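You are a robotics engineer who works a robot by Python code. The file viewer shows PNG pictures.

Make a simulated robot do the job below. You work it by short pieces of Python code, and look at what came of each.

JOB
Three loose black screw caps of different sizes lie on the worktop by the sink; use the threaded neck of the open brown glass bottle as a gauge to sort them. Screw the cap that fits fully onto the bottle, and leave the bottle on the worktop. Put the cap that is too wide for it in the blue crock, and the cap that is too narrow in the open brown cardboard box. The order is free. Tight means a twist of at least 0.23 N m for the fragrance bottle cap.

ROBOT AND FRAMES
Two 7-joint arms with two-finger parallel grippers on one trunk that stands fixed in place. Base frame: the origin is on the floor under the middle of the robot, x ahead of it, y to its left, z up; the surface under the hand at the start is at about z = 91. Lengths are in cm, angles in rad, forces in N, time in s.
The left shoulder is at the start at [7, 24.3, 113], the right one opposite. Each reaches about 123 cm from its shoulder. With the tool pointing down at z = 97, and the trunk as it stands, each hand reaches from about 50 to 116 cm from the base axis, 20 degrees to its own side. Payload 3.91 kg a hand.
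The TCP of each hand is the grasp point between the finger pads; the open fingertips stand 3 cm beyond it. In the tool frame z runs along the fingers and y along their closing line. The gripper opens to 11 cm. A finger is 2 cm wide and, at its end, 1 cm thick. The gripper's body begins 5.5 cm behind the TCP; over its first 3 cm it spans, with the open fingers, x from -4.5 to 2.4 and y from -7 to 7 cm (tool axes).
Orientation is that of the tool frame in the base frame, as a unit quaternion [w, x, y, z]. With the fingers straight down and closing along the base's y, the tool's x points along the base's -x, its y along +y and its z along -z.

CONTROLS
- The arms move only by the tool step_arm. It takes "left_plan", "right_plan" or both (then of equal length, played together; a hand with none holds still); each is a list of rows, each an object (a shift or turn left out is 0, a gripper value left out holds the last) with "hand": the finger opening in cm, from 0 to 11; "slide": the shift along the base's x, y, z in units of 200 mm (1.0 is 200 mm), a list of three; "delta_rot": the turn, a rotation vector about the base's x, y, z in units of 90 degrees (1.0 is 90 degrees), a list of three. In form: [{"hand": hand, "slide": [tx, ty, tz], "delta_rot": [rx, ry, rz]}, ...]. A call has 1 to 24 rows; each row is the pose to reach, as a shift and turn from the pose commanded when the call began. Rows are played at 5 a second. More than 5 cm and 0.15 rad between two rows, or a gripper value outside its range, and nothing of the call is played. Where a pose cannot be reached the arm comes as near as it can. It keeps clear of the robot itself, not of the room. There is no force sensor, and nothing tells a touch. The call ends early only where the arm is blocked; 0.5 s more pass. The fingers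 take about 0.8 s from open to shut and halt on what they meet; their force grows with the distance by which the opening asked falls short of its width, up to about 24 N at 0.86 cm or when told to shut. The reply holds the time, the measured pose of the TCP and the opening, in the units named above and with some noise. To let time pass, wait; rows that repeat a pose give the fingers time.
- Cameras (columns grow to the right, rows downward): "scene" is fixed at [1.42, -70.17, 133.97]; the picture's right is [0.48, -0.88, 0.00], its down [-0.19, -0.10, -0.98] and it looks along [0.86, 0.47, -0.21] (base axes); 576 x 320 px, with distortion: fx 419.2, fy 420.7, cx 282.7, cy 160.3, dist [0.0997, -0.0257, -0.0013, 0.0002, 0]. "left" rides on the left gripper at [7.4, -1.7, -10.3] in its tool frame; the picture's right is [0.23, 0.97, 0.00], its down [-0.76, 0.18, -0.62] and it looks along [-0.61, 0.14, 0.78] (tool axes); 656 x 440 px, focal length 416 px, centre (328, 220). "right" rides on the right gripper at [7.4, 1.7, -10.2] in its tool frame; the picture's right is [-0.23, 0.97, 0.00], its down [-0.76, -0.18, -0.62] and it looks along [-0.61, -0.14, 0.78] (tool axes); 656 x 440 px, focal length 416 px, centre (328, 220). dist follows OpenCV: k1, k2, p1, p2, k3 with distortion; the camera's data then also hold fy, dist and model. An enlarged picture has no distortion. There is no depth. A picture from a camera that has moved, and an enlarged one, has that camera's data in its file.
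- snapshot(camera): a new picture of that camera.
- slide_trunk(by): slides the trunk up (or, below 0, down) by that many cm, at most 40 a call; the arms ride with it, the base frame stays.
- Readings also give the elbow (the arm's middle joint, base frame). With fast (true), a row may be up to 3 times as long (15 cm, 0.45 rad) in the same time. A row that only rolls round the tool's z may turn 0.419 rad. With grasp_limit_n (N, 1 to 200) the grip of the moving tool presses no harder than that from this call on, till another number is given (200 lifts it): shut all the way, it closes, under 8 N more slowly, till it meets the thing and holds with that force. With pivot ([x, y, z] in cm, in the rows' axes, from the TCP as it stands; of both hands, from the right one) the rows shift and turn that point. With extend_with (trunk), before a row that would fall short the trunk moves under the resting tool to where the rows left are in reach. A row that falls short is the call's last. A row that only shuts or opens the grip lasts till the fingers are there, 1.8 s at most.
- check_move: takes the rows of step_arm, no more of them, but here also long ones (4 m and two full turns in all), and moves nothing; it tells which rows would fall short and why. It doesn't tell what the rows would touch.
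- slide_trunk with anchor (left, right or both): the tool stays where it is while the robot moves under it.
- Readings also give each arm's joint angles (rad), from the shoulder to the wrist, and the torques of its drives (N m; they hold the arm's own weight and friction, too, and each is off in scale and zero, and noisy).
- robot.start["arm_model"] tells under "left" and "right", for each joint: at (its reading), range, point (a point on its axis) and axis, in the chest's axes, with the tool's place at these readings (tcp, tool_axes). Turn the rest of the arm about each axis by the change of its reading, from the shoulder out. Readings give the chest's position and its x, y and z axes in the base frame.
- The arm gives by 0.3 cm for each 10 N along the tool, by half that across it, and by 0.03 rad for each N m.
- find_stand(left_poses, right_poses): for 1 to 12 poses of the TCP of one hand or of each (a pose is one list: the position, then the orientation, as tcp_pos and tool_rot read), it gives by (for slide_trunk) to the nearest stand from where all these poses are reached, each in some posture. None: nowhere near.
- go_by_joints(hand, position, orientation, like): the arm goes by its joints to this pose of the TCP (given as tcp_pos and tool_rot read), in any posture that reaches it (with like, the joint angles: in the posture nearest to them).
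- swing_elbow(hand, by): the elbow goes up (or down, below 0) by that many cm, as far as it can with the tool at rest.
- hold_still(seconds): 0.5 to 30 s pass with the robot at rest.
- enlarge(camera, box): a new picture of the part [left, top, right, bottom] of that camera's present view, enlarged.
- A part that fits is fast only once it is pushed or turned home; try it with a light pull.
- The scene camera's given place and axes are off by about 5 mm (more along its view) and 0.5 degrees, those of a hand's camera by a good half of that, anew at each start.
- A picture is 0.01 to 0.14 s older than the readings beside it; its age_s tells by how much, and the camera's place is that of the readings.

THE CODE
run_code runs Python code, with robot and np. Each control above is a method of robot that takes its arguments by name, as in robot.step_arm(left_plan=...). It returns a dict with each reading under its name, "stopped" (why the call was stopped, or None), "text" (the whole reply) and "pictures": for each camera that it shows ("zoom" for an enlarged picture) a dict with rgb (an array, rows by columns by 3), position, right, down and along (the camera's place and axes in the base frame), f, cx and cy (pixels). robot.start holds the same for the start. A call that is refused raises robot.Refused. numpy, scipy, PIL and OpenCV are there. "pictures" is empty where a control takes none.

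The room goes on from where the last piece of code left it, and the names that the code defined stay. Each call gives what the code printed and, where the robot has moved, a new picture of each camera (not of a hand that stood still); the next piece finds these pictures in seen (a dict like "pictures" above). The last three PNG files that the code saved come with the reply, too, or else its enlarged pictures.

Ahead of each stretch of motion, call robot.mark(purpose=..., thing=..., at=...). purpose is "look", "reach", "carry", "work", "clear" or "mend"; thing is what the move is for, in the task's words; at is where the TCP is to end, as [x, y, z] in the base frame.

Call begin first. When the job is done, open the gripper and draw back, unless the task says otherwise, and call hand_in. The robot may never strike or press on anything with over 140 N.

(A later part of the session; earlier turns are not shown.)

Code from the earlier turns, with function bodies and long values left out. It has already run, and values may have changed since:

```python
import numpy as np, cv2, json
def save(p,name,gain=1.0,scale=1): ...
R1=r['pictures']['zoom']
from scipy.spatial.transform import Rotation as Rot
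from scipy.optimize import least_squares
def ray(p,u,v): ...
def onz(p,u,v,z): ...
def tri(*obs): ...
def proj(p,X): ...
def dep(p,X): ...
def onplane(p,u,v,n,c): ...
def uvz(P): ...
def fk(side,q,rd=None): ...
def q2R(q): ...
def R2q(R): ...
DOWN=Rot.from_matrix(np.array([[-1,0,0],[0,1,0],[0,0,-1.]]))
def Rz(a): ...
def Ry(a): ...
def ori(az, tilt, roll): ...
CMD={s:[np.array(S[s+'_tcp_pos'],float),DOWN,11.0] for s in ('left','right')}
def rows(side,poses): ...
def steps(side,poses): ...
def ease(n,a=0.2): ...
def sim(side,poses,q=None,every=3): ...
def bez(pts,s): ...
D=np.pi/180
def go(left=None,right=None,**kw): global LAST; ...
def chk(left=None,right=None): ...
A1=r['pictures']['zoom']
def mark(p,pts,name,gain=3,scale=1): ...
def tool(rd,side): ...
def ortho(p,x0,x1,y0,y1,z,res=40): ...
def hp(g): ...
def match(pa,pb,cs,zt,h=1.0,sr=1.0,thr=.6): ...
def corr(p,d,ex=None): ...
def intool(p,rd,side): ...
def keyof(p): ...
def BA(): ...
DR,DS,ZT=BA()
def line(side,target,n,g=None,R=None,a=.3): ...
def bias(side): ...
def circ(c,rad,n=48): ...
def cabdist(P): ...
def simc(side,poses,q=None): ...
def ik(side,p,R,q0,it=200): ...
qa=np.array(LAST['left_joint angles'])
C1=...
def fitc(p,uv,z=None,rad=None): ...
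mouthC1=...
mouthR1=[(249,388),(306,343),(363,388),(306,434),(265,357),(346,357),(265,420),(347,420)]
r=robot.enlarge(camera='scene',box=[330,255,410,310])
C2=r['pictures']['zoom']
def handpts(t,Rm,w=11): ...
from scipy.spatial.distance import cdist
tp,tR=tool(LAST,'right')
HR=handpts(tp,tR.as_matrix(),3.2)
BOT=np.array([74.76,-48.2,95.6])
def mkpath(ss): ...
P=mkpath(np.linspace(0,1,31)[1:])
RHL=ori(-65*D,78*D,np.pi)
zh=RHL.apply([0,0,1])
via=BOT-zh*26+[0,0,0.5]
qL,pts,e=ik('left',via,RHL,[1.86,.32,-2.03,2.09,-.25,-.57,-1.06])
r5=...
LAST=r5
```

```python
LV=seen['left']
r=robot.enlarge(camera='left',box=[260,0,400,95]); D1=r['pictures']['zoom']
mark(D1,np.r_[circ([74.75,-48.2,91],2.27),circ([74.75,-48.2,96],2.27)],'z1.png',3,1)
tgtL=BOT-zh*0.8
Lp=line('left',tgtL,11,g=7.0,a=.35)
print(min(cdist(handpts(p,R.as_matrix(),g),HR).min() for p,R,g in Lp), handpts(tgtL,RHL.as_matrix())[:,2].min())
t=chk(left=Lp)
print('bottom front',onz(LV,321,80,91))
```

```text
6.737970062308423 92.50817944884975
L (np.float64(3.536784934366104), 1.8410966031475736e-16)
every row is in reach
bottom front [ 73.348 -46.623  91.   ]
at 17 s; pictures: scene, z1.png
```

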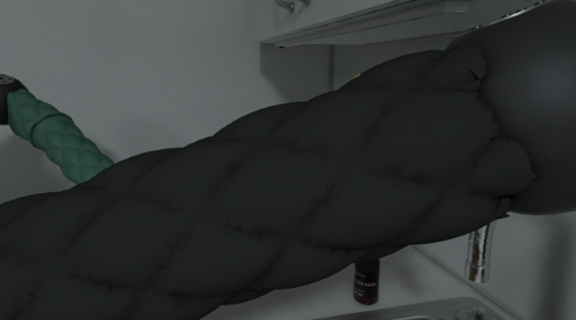

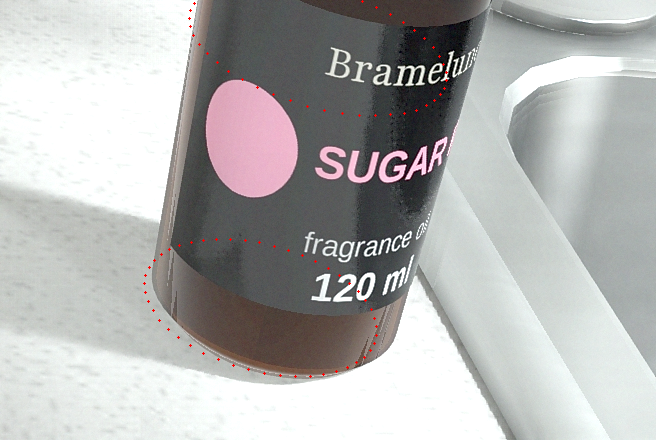

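```python
r6=go(left=Lp)
r=robot.enlarge(camera='left',box=[190,60,470,290]); D2=r['pictures']['zoom']
tp,tR=tool(r6,'left')
tips=np.array([[x,y,3] for x in (-.94,.94) for y in (-3.56,3.56)])
mark(D2,np.r_[circ([74.75,-48.2,91],2.27),circ([74.75,-48.2,96],2.27),tp+tR.apply(tips)],'z1.png',3,2)
r=robot.enlarge(camera='right',box=[200,0,480,190]); D3=r['pictures']['zoom']
mark(corr(D3,DR),tp+tR.apply(tips),'z2.png',3,2)
r=robot.enlarge(camera='scene',box=[310,250,430,317]); D4=r['pictures']['zoom']; mark(corr(D4,DS),tp+tR.apply(tips),'z3.png',2,2)
```

```text
left pos [74.38, -47.55, 95.6] err [-0.05 -0.06 -0.17] rot err [0.002 0.004 0.005] w 6.99 
  q [1.707, -0.089, -1.962, 1.51, -0.204, -0.429, -1.077] tq [66.29, 7.32, 16.12, -4.95, -0.38, -1.08, 0.53] elbow [60.45, 15.98, 119.01]
at 20 s; pictures: scene, left, z1.png, z2.png, z3.png
```

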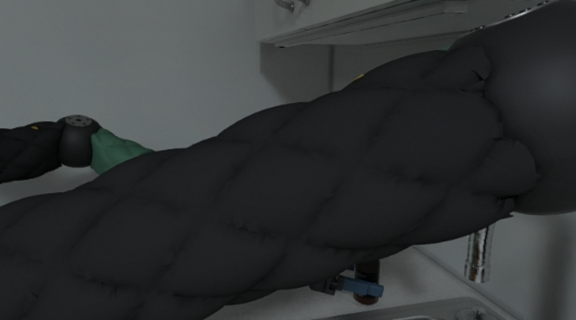

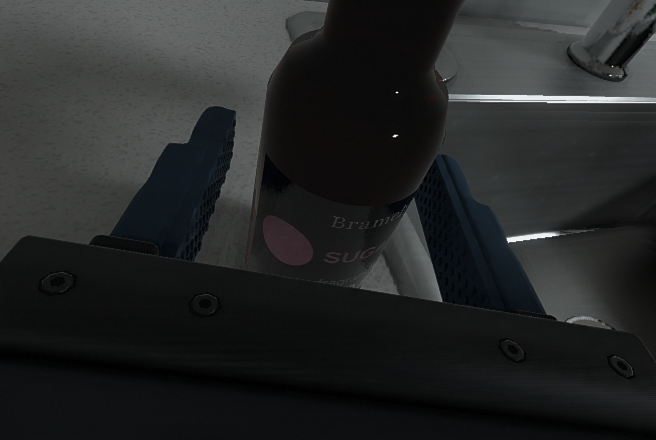

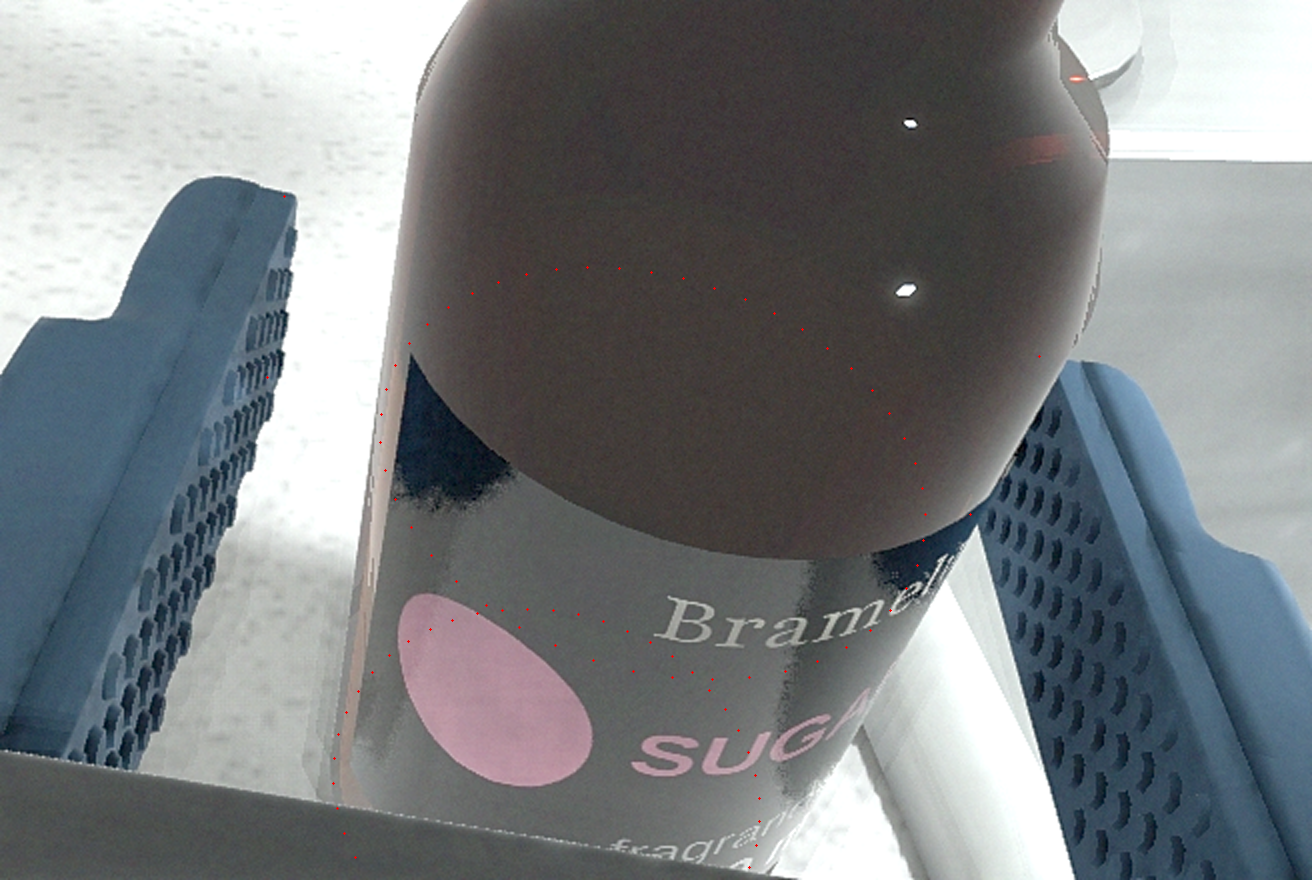

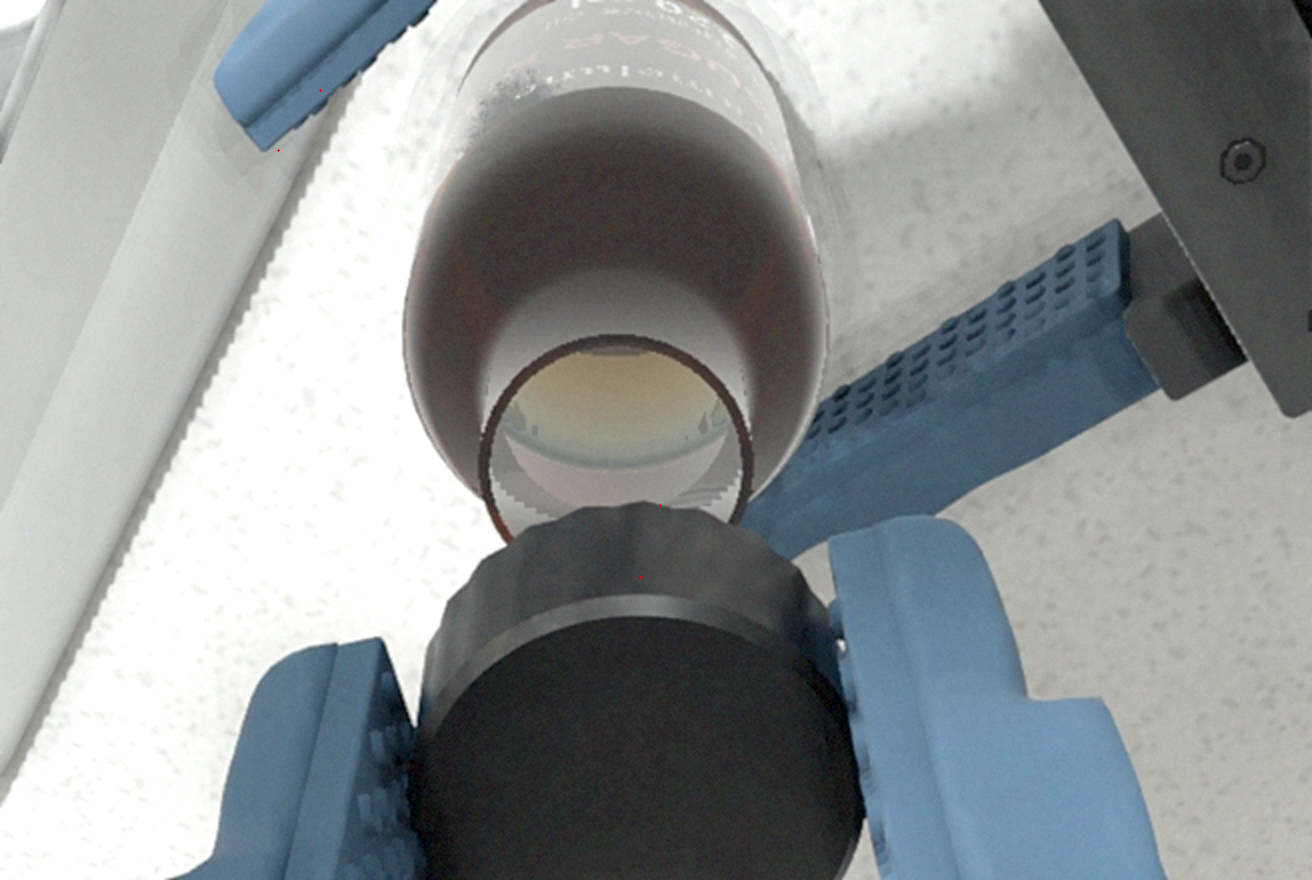

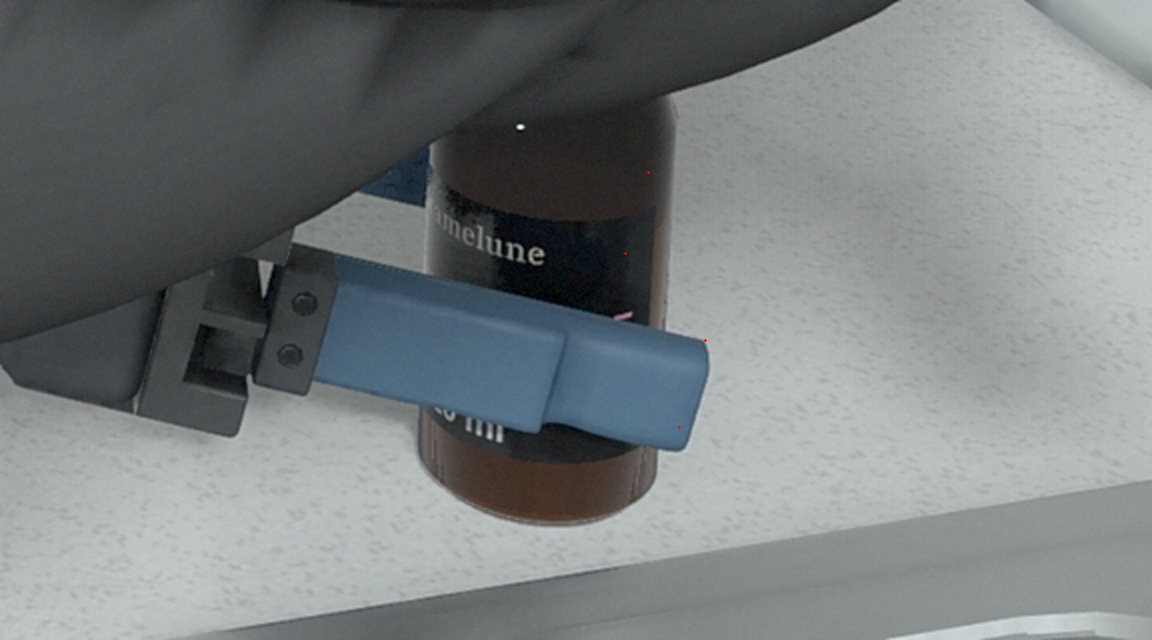

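```python
p=CMD['left'][0]
r7=go(left=[(p,RHL,5.3),(p,RHL,0.0)])
print(r7['t'],r7['right_tcp_pos'],r7['right_tool_rot'])
r=robot.enlarge(camera='right',box=[270,60,400,150]); E1=r['pictures']['zoom']; save(E1,'z1.png',3,2)
r=robot.enlarge(camera='right',box=[260,100,410,220]); E2=r['pictures']['zoom']; save(E2,'z2.png',5,2)
print(E1['position'],E2['position'],D3['position'],C1['position'])
```

```text
left pos [74.41, -47.54, 95.64] err [-0.02 -0.05 -0.13] rot err [0.004 0.003 0.006] w 4.69 
  q [1.707, -0.089, -1.962, 1.51, -0.204, -0.431, -1.079] tq [64.46, 5.71, 16.08, -4.88, -0.64, -0.82, 0.37] elbow [60.45, 15.98, 119.01]
21.0 [74.38, -47.94, 110.54] [0.0, 0.0, 1.0, -0.002]
[ 67.07 -46.26 120.88] [ 67.07 -46.26 120.88] [ 67.07 -46.25 120.89] [ 67.05 -46.28 120.9 ]
at 21 s; pictures: scene, left, z1.png, z2.png
```

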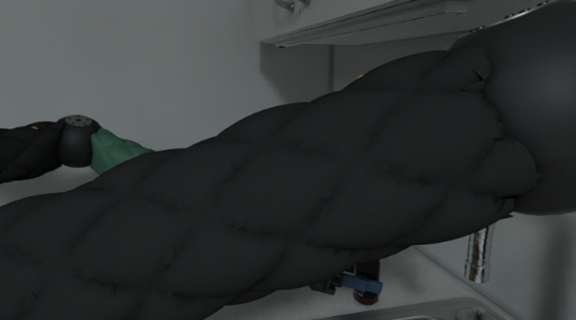

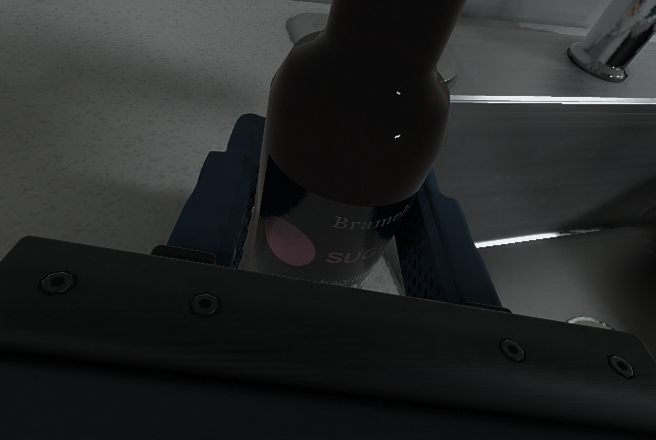

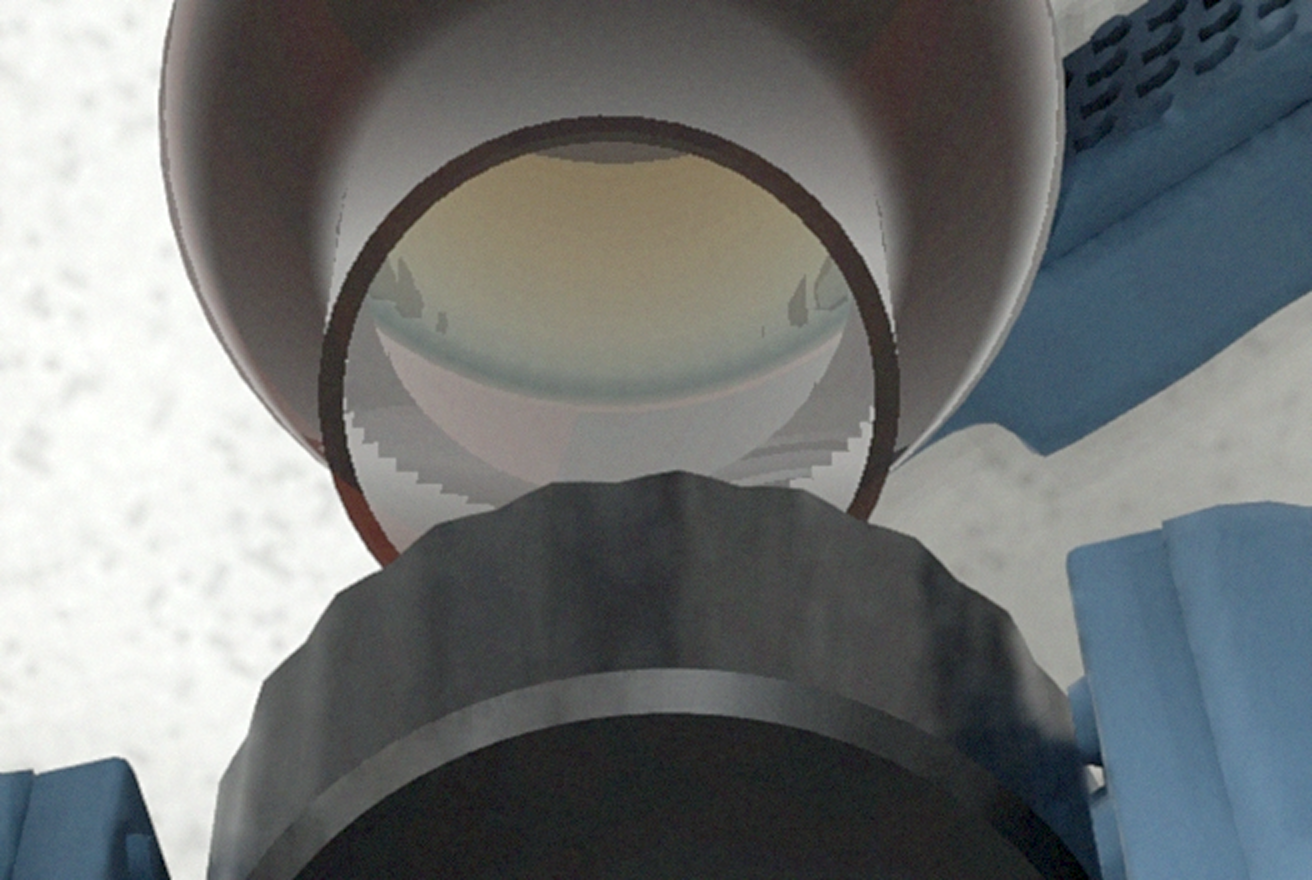

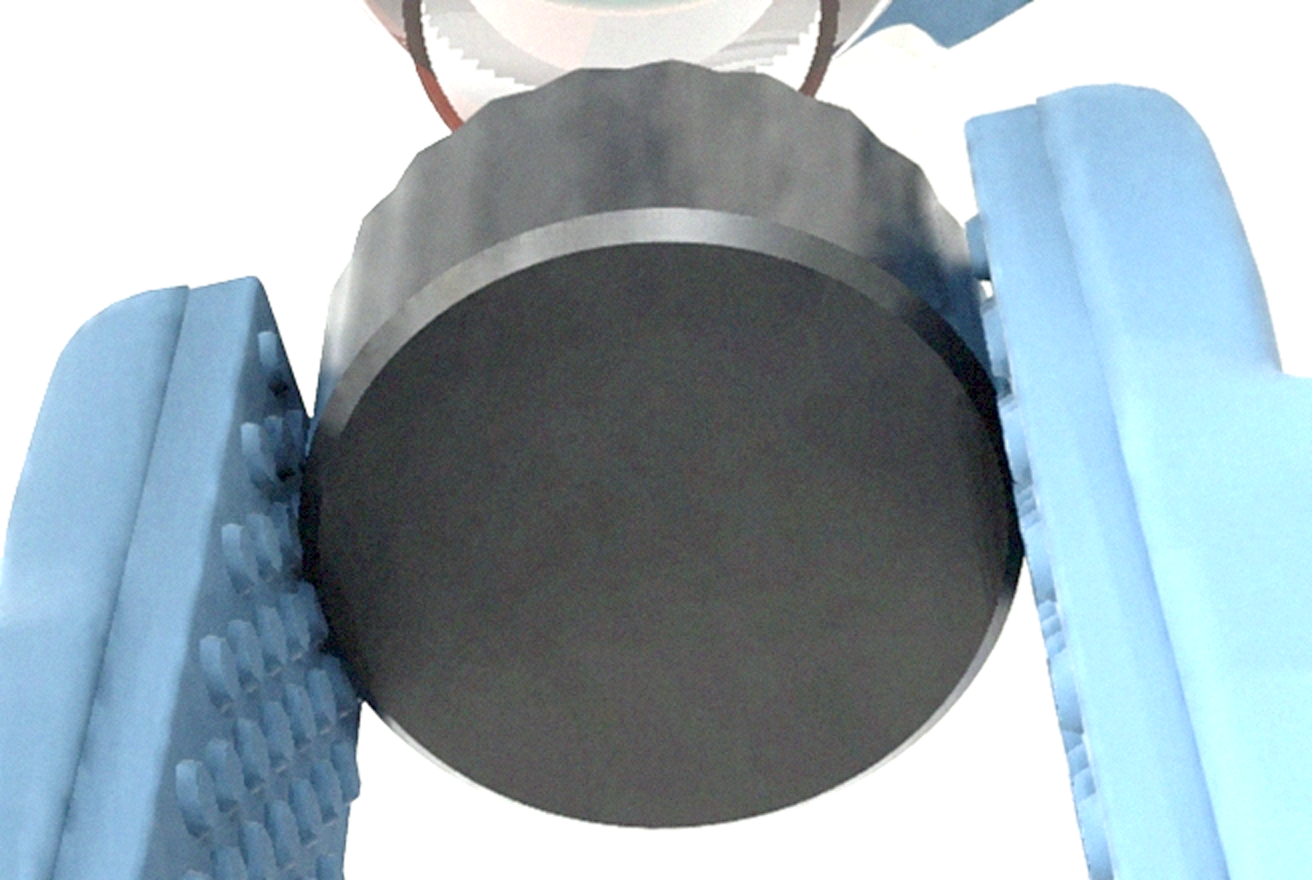

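```python
mE1=np.array([(318,400),(345,285),(410,190),(500,135),(610,115),(720,133),(810,190),(875,280),(900,390),(892,465),(330,475),(365,545)])/2
cE2=np.array([(670,241),(500,280),(380,375),(318,530),(385,710),(500,795),(670,828),(850,780),(955,685),(1005,540),(950,370),(830,275)])/2
tp,tR=tool(r7,'right')
for z in (102.2,102.42,102.6): print('mouth',z,fitc(corr(E1,DR),mE1,z=z))
zc=tp[2]-1.52
for z in (zc-.15,zc,zc+.15): 
    c=fitc(corr(E2,DR),cE2,z=z); print('cap',z,c,c[0][:2]-tp[:2])
print('cap on table',fitc(corr(A1,DR),[(175,247),(460,247),(317,106),(317,387),(217,147),(418,147),(217,346),(418,346)],z=92.67))
cb=np.array([(680,471),(555,483),(438,524),(337,594),(263,683),(805,490),(917,540),(1005,610)])/2
for z in (zc-1.5,zc-1.66,zc-1.8): 
    c=fitc(corr(E1,DR),cb,z=z); print('cap bottom',z,c,c[0][:2]-tp[:2])
q=intool(corr(E2,DR),r7,'right'); print(q['position'])
```

```text
mouth 102.2 (array([ 74.79 , -48.313,   1.371]), np.float64(0.012360357549045409))
mouth 102.42 (array([ 74.701, -48.292,   1.354]), np.float64(0.012212720404035204))
mouth 102.6 (array([ 74.628, -48.275,   1.341]), np.float64(0.012091926377077566))
cap 108.87 (array([ 74.639, -48.085,   1.554]), np.float64(0.011894861660658895)) [ 0.259 -0.145]
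cap 109.02000000000001 (array([ 74.546, -48.066,   1.535]), np.float64(0.011742995068036333)) [ 0.166 -0.126]
cap 109.17000000000002 (array([ 74.453, -48.046,   1.515]), np.float64(0.011591128476676538)) [ 0.073 -0.106]
cap on table (array([ 71.634, -13.209,   1.537]), np.float64(0.013656478003145178))
cap bottom 107.52000000000001 (array([ 74.501, -48.059,   1.64 ]), np.float64(0.0024993946622100527)) [ 0.121 -0.119]
cap bottom 107.36000000000001 (array([ 74.588, -48.077,   1.66 ]), np.float64(0.0025299247379442225)) [ 0.208 -0.137]
cap bottom 107.22000000000001 (array([ 74.664, -48.093,   1.677]), np.float64(0.002556638554937374)) [ 0.284 -0.153]
[  7.027   1.321 -10.084]
at 21 s; pictures: none, as the robot has not moved
```

```python
robot.mark(purpose='carry',thing='middle-sized cap onto the bottle neck',at=[74.5,-48.2,104.5])
tgt=CMD['right'][0]+[0.14,-0.22,-3.45]
r8=go(right=line('right',tgt,5))
r=robot.enlarge(camera='right',box=[270,60,400,150]); F1=r['pictures']['zoom']; save(F1,'z1.png',3,2)
print(F1['position'],r8['left_tcp_pos'],r8['left_joint torques'])
```

```text
right pos [74.62, -48.04, 107.02] err [-0.1   0.28  0.17] rot err [-0.004  0.     0.   ] w 3.18 
  q [-0.77, 2.086, 0.784, 1.77, -1.236, 1.445, -2.599] tq [44.2, 15.73, 13.14, -4.85, -0.28, 0.33, 0.39] elbow [28.66, -69.89, 132.06]
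[ 67.31 -46.34 117.16] [74.39, -47.56, 95.64] [66.47, 6.75, 15.98, -4.08, -0.34, -0.81, 0.37]
at 22 s; pictures: scene, right, z1.png
```

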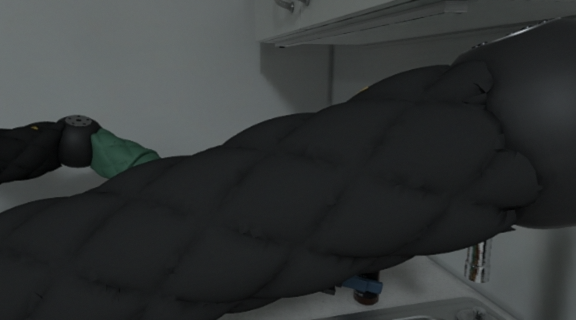

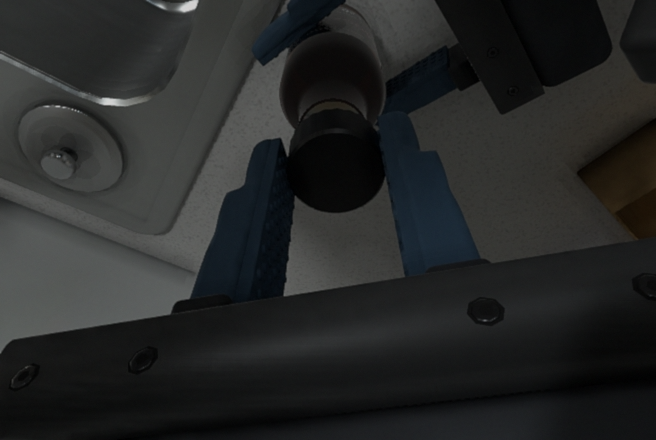

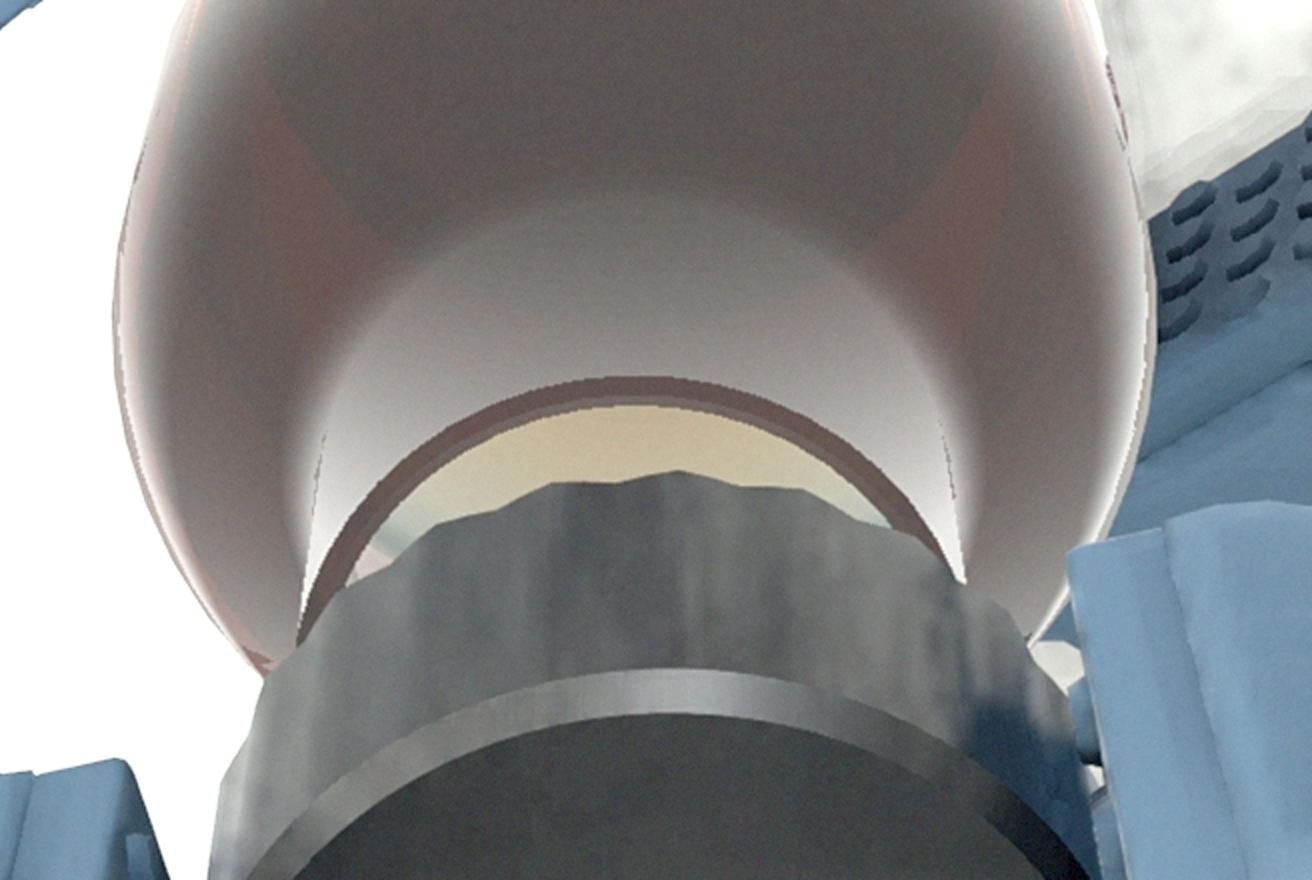

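```python
mF1=np.array([(298,635),(325,555),(375,485),(450,425),(540,387),(635,375),(730,387),(820,425),(895,485),(950,565)])/2
tp,tR=tool(r8,'right')
print('axes',intool(F1,r8,'right')['along'],F1['along'],E1['along'],F1['down'],E1['down'])
for z in (102.2,102.42,102.6): print('mouth',z,fitc(corr(F1,DR),mF1,z=z),fitc(corr(E1,DR),mE1,z=z))
zc8=zc+(F1['position'][2]-E1['position'][2])
for z in (zc8-1.66,): 
    c=fitc(corr(F1,DR),cb,z=z); print('cap bottom',z,c,c[0][:2]-tp[:2])
Ts=[]
for i in range(4):
    s_=robot.snapshot(camera='right')['pictures']['right']; print(s_['position'],s_['along'])
```

```text
axes [-0.608 -0.14   0.781] [ 0.608 -0.143 -0.781] [ 0.605 -0.142 -0.783] [ 0.761 -0.175  0.625] [ 0.763 -0.176  0.622]
mouth 102.2 (array([ 74.806, -48.252,   1.35 ]), np.float64(0.002494519769896675)) (array([ 74.79 , -48.313,   1.371]), np.float64(0.012360357549045409))
mouth 102.42 (array([ 74.698, -48.229,   1.33 ]), np.float64(0.0024571869700653615)) (array([ 74.701, -48.292,   1.354]), np.float64(0.012212720404035204))
mouth 102.6 (array([ 74.609, -48.209,   1.313]), np.float64(0.002426641951240427)) (array([ 74.628, -48.275,   1.341]), np.float64(0.012091926377077566))
cap bottom 103.64000000000001 (array([ 74.886, -48.18 ,   1.662]), np.float64(0.0026008634862739743)) [ 0.266 -0.14 ]
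[ 67.31 -46.34 117.16] [ 0.608 -0.143 -0.781]
[ 67.31 -46.34 117.16] [ 0.608 -0.143 -0.781]
[ 67.31 -46.34 117.16] [ 0.608 -0.143 -0.781]
[ 67.31 -46.34 117.16] [ 0.608 -0.143 -0.781]
at 22 s; pictures: none, as the robot has not moved
```

```python
p0=CMD['right'][0].copy()
P=[(p0+d,DOWN,0) for d in np.array([[-.08,-.04,-.3],[-.13,-.07,-.8],[-.13,-.07,-1.3],[-.13,-.07,-1.7],[-.13,-.07,-2.0],[-.13,-.07,-2.15]])]
r9=go(right=P)
print(r9['left_tcp_pos'],r9['left_joint torques'])
r=robot.enlarge(camera='right',box=[240,30,440,220]); G1=r['pictures']['zoom']; save(G1,'z1.png',3,1)
G2=robot.snapshot(camera='left')['pictures']['left']; save(G2,'z2.png',3,1)
print(G1['position'])
```

```text
right pos [74.46, -48.23, 104.81] err [-0.13  0.16  0.11] rot err [-0.004  0.     0.   ] w 3.18 
  q [-0.799, 2.075, 0.785, 1.78, -1.258, 1.422, -2.592] tq [44.05, 15.34, 14.0, -5.48, -0.26, 0.51, 0.17] elbow [29.46, -70.28, 130.88]
[74.4, -47.57, 95.64] [66.43, 7.23, 15.62, -3.68, -0.45, -0.91, 0.47]
[ 67.27 -46.4  115.38]
at 24 s; pictures: scene, right, z1.png, z2.png
```

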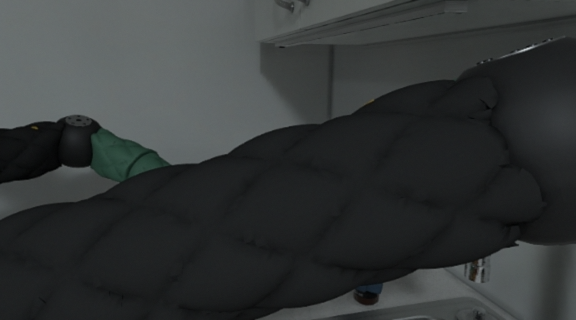

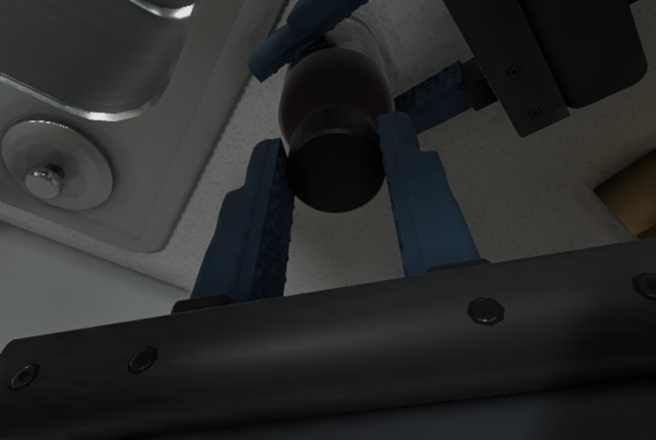

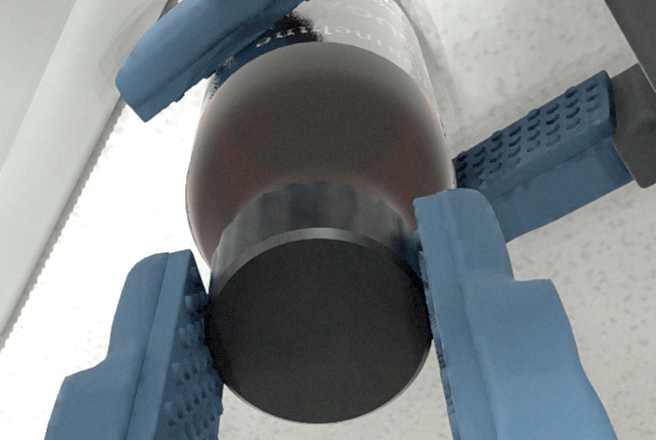

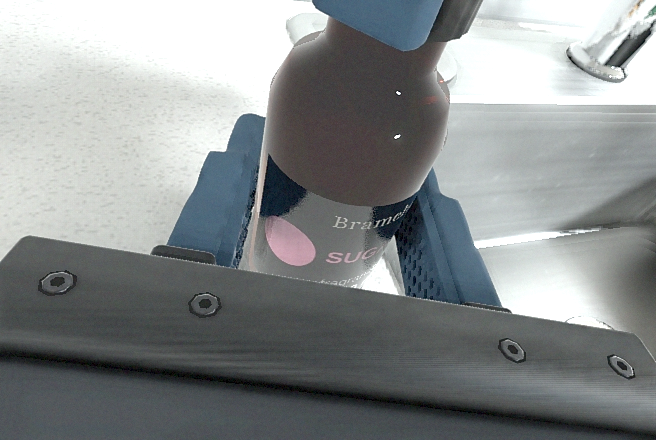

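```python
r=robot.enlarge(camera='left',box=[300,0,500,100]); G3=r['pictures']['zoom']; 
AX=np.array([74.72,-48.23])
tp,tR=tool(r9,'right')
tips=np.array([[x,y,3] for x in (-.94,.94) for y in (1.65,2.6)])
mark(G3,np.r_[circ([*AX,101.6],1.66,96),tp+tR.apply(tips)],'z1.png',4,2)
print(proj(G3,tp+tR.apply(tips))*2, G3['position'],G3['f'])
print(r9['text'])
print(G1['along'],G1['down'],seen['right']['position'],seen['right']['along'])
```

```text
[[215.205 -46.309]
 [ 48.954  55.973]
 [813.452 240.134]
 [693.588 371.782]] [ 72.34 -39.09 105.04] 1364.8
t: 24.0
left_tcp_pos: [74.4, -47.57, 95.64]
left_tool_rot: [0.336, 0.658, -0.416, 0.53]
left_grip_width: 4.69
left_joint angles: [1.707, -0.089, -1.962, 1.508, -0.204, -0.429, -1.079]
left_joint torques: [66.43, 7.23, 15.62, -3.68, -0.45, -0.91, 0.47]
left_elbow: [60.27, 16.16, 119.01]
right_tcp_pos: [74.46, -48.23, 104.81]
right_tool_rot: [0.0, 0.0, 1.0, -0.002]
right_grip_width: 3.18
right_joint angles: [-0.799, 2.075, 0.785, 1.78, -1.258, 1.422, -2.592]
right_joint torques: [44.05, 15.34, 14.0, -5.48, -0.26, 0.51, 0.17]
right_elbow: [29.46, -70.28, 130.88]
right joints allow a turn about the tool's z of: [5.934, -0.349]
trunk travel left (down, up): [-57.5, 36.5]
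chest position: [1.1, -0.63, 112.96]
chest axes: [[1.0, 0.0, -0.0096], [0.0, 1.0, 0.0055], [0.0096, -0.0055, 0.9999]]
[ 0.606 -0.141 -0.783] [ 0.763 -0.176  0.622] [ 67.27 -46.4  115.38] [ 0.606 -0.141 -0.783]
at 24 s; pictures: z1.png
```

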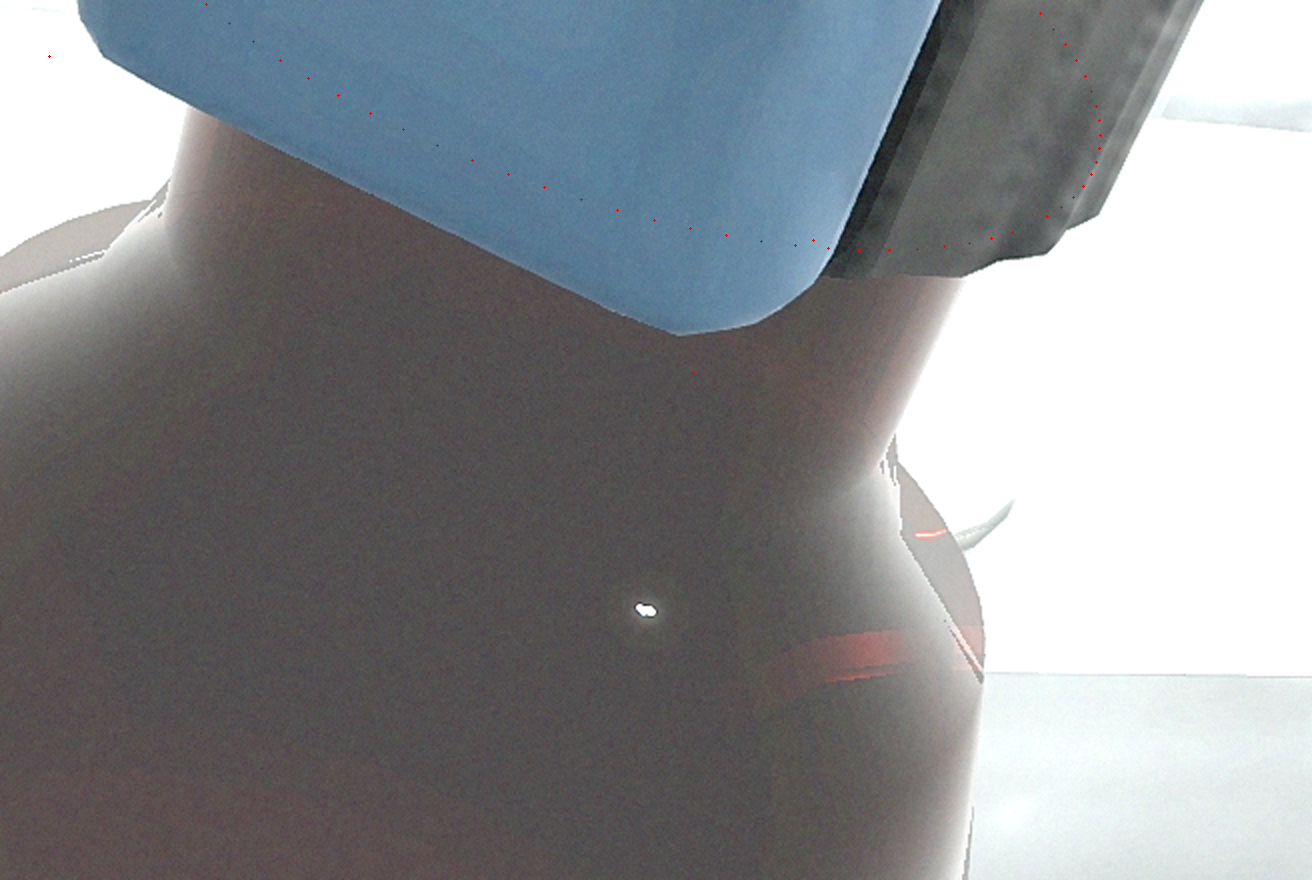

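```python
def lv(name='z1.png'):
    p=robot.enlarge(camera='left',box=[300,0,500,100])['pictures']['zoom']; save(p,name,4,2); return p
p0=CMD['right'][0].copy()
r10=go(right=[(p0+[0,0,-.25],DOWN,0),(p0+[0,0,-.5],DOWN,0)])
H1=lv(); print(r10['left_tcp_pos'],r10['left_joint torques'])
H2=robot.enlarge(camera='right',box=[240,30,440,220])['pictures']['zoom']; save(H2,'z2.png',3,1); print(H2['position'])
```

```text
right pos [74.49, -48.09, 104.78] err [-0.1   0.3   0.58] rot err [-0.002  0.002  0.002] w 3.18 
  q [-0.803, 2.075, 0.782, 1.78, -1.258, 1.417, -2.594] tq [38.27, 14.29, 11.33, -3.6, -0.46, 0.04, 0.28] elbow [29.39, -70.52, 130.88]
[74.39, -47.59, 95.63] [67.58, 7.04, 15.26, -4.32, -0.54, -0.97, 0.25]
[ 67.14 -46.35 114.98]
at 25 s; pictures: scene, z1.png, z2.png
```

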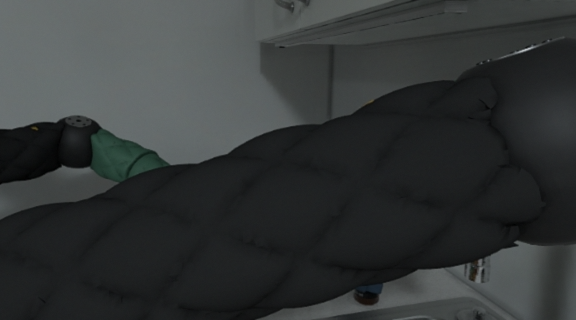

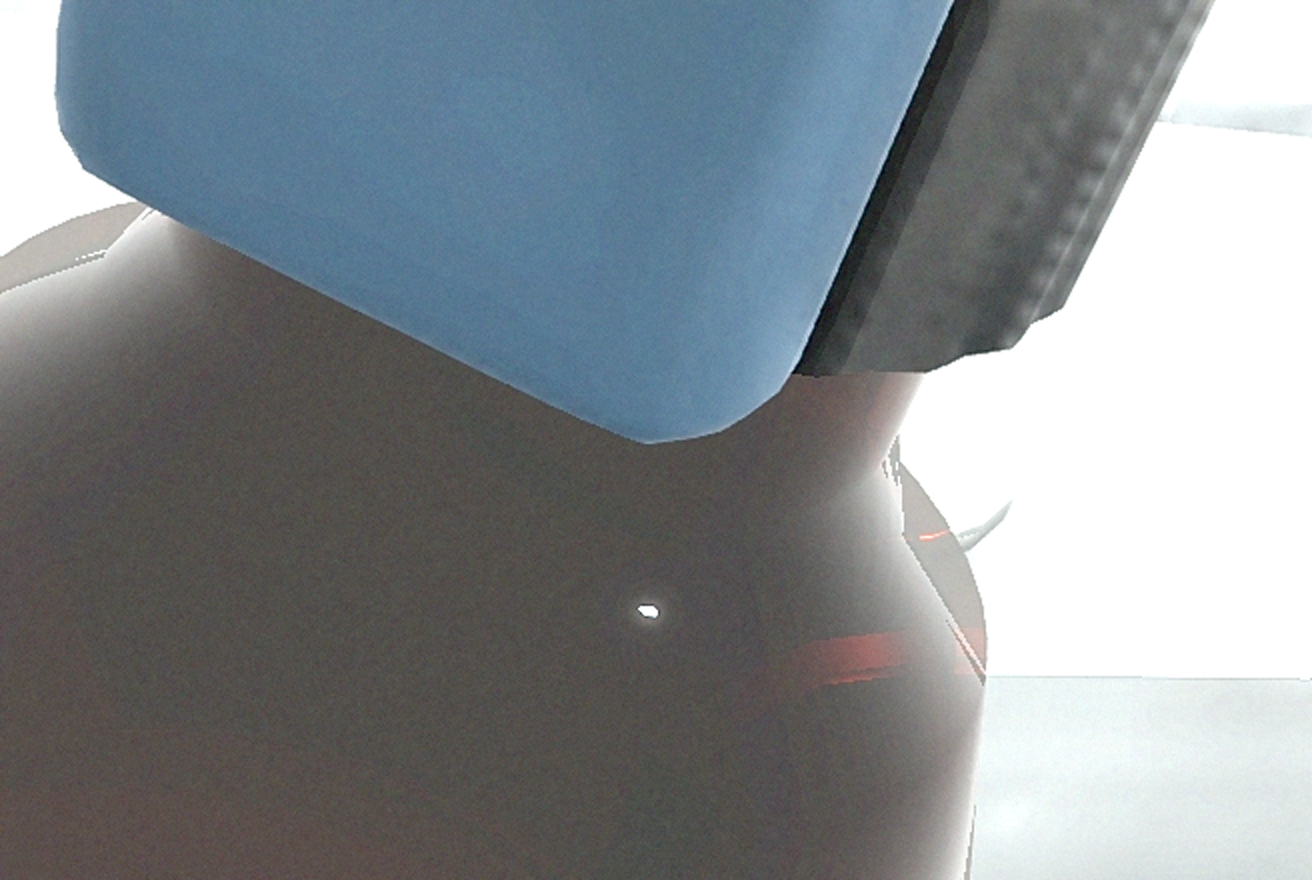

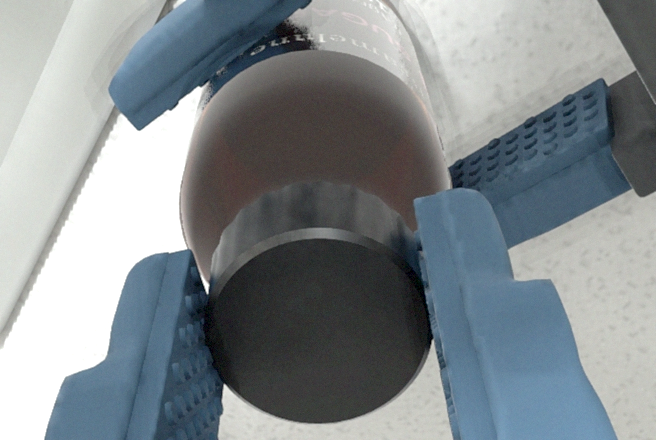

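```python
robot.mark(purpose='work',thing='cap that fits, screwed onto the bottle',at=[74.6,-48.2,104.3])
CAX=CMD['right'][0]+np.array([0.18,0,0]); ANG=0.0
def screw(da,n,dz,a=.2,**kw):
    global ANG,CAX
    P=[]
    for s in ease(n,a):
        th=ANG+da*s; P.append((CAX+[0,0,-dz*s]-Rz(-th).apply([0.18,0,0]),Rz(-th)*DOWN,CMD['right'][2]))
    r=go(right=P,**kw); ANG+=da; CAX=CAX+[0,0,-dz]
    print('angle',ANG,'left',r['left_tcp_pos'],r['left_tool_rot'],r['left_joint torques'],r['t']); return r
try:
    r11=screw(4.0,15,0.2)
except robot.Refused as e:
    print('refused',e)
I1=lv()
I2=robot.enlarge(camera='right',box=[240,30,440,220])['pictures']['zoom']; save(I2,'z2.png',3,1); print(I2['position'])
```

```text
right pos [74.77, -48.31, 104.41] err [-0.12  0.22  0.41] rot err [0.004 0.    0.003] w 3.18 
  q [-0.552, 2.321, 0.316, 1.772, -0.983, 1.134, 1.257] tq [44.58, 17.68, 9.37, -11.94, -0.45, 0.52, 0.23] elbow [29.61, -62.95, 143.13]
angle 4.0 left [74.42, -47.6, 95.65] [0.336, 0.658, -0.418, 0.528] [64.62, 8.72, 15.29, -4.22, -0.62, -0.96, 0.52] 28.1
[ 78.32 -54.98 114.68]
at 28 s; pictures: scene, right, z1.png, z2.png
```

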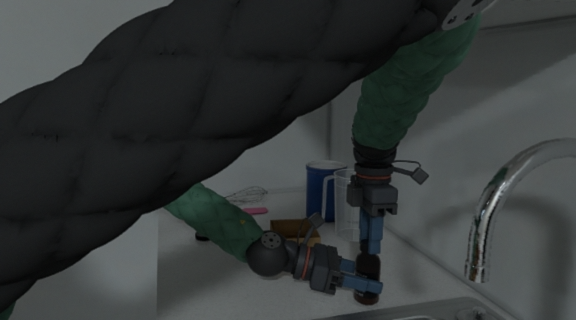

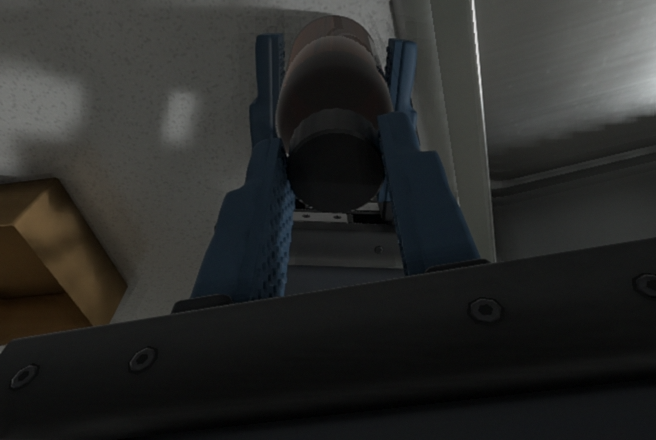

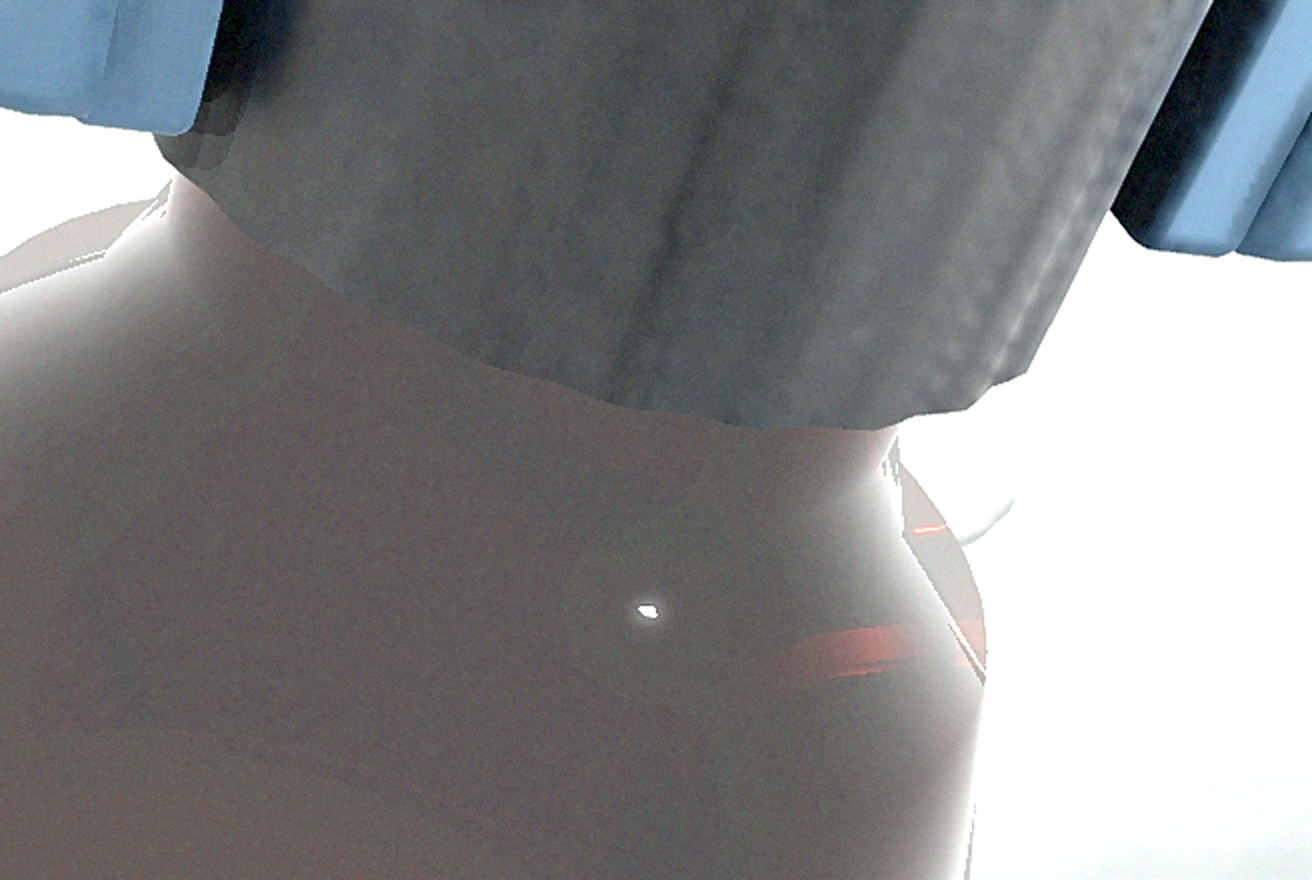

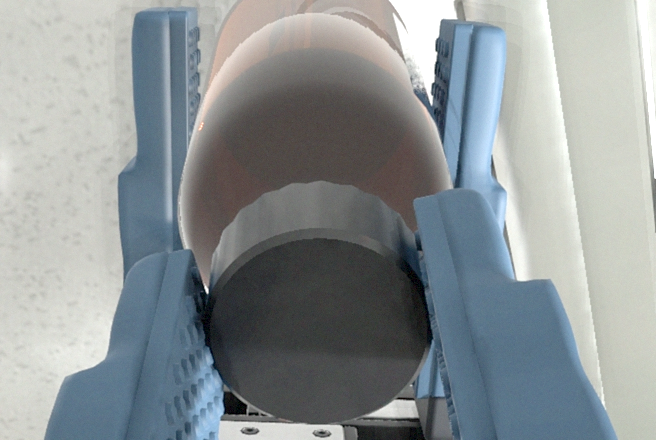

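```python
def cabdist(P):
    u,v,z=uvz(P); return np.linalg.norm([max(0,-7.5-u),max(0,78.3-v),max(0,141.5-z)])
print(r11['text'])
P=[]
for s in np.linspace(0,1,9):
    th=ANG+1.7*s; P.append((CAX-Rz(-th).apply([0.18,0,0]),Rz(-th)*DOWN,0))
_=simc('right',P)
J1=robot.enlarge(camera='scene',box=[300,0,576,160])['pictures']['zoom']; save(J1,'z1.png',2.5,2)
I3=robot.enlarge(camera='right',box=[270,60,400,150])['pictures']['zoom']; save(I3,'z2.png',3,2)
```

```text
t: 28.1
left_tcp_pos: [74.42, -47.6, 95.65]
left_tool_rot: [0.336, 0.658, -0.418, 0.528]
left_grip_width: 4.69
left_joint angles: [1.712, -0.093, -1.965, 1.504, -0.197, -0.426, -1.079]
left_joint torques: [64.62, 8.72, 15.29, -4.22, -0.62, -0.96, 0.52]
left_elbow: [60.36, 15.72, 119.0]
right_tcp_pos: [74.77, -48.31, 104.41]
right_tool_rot: [-0.002, 0.91, -0.415, -0.001]
right_grip_width: 3.18
right_joint angles: [-0.552, 2.321, 0.316, 1.772, -0.983, 1.134, 1.257]
right_joint torques: [44.58, 17.68, 9.37, -11.94, -0.45, 0.52, 0.23]
right_elbow: [29.61, -62.95, 143.13]
right joints allow a turn about the tool's z of: [1.92, -4.363]
trunk travel left (down, up): [-57.5, 36.5]
chest position: [1.21, -0.56, 113.0]
chest axes: [[1.0, 0.0001, -0.0093], [-0.0001, 1.0, 0.0049], [0.0093, -0.0049, 0.9999]]
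1 [ 74.9 -48.5 104. ] [-0.55  2.35  0.28  1.77 -0.95  1.11  1.45] elbow [ 31. -62. 144.] cab 6.9 tap 17.7 err 0.0
3 [ 74.8 -48.6 104. ] [-0.53  2.41  0.21  1.77 -0.88  1.06  1.83] elbow [ 31. -60. 146.] cab 6.5 tap 19.2 err 0.0
5 [ 74.7 -48.6 104. ] [-0.51  2.48  0.14  1.77 -0.8   1.    2.2 ] elbow [ 31. -58. 149.] cab 6.3 tap 20.9 err 0.0
7 [ 74.6 -48.5 104. ] [-0.5   2.55  0.06  1.77 -0.69  0.95  2.55] elbow [ 32. -55. 151.] cab 6.1 tap 22.4 err 0.0
8 [ 74.6 -48.5 104. ] [-0.5   2.57  0.05  1.77 -0.67  0.94  2.75] elbow [ 32. -54. 151.] cab 6.1 tap 22.7 err 0.0
at 28 s; pictures: z1.png, z2.png
```

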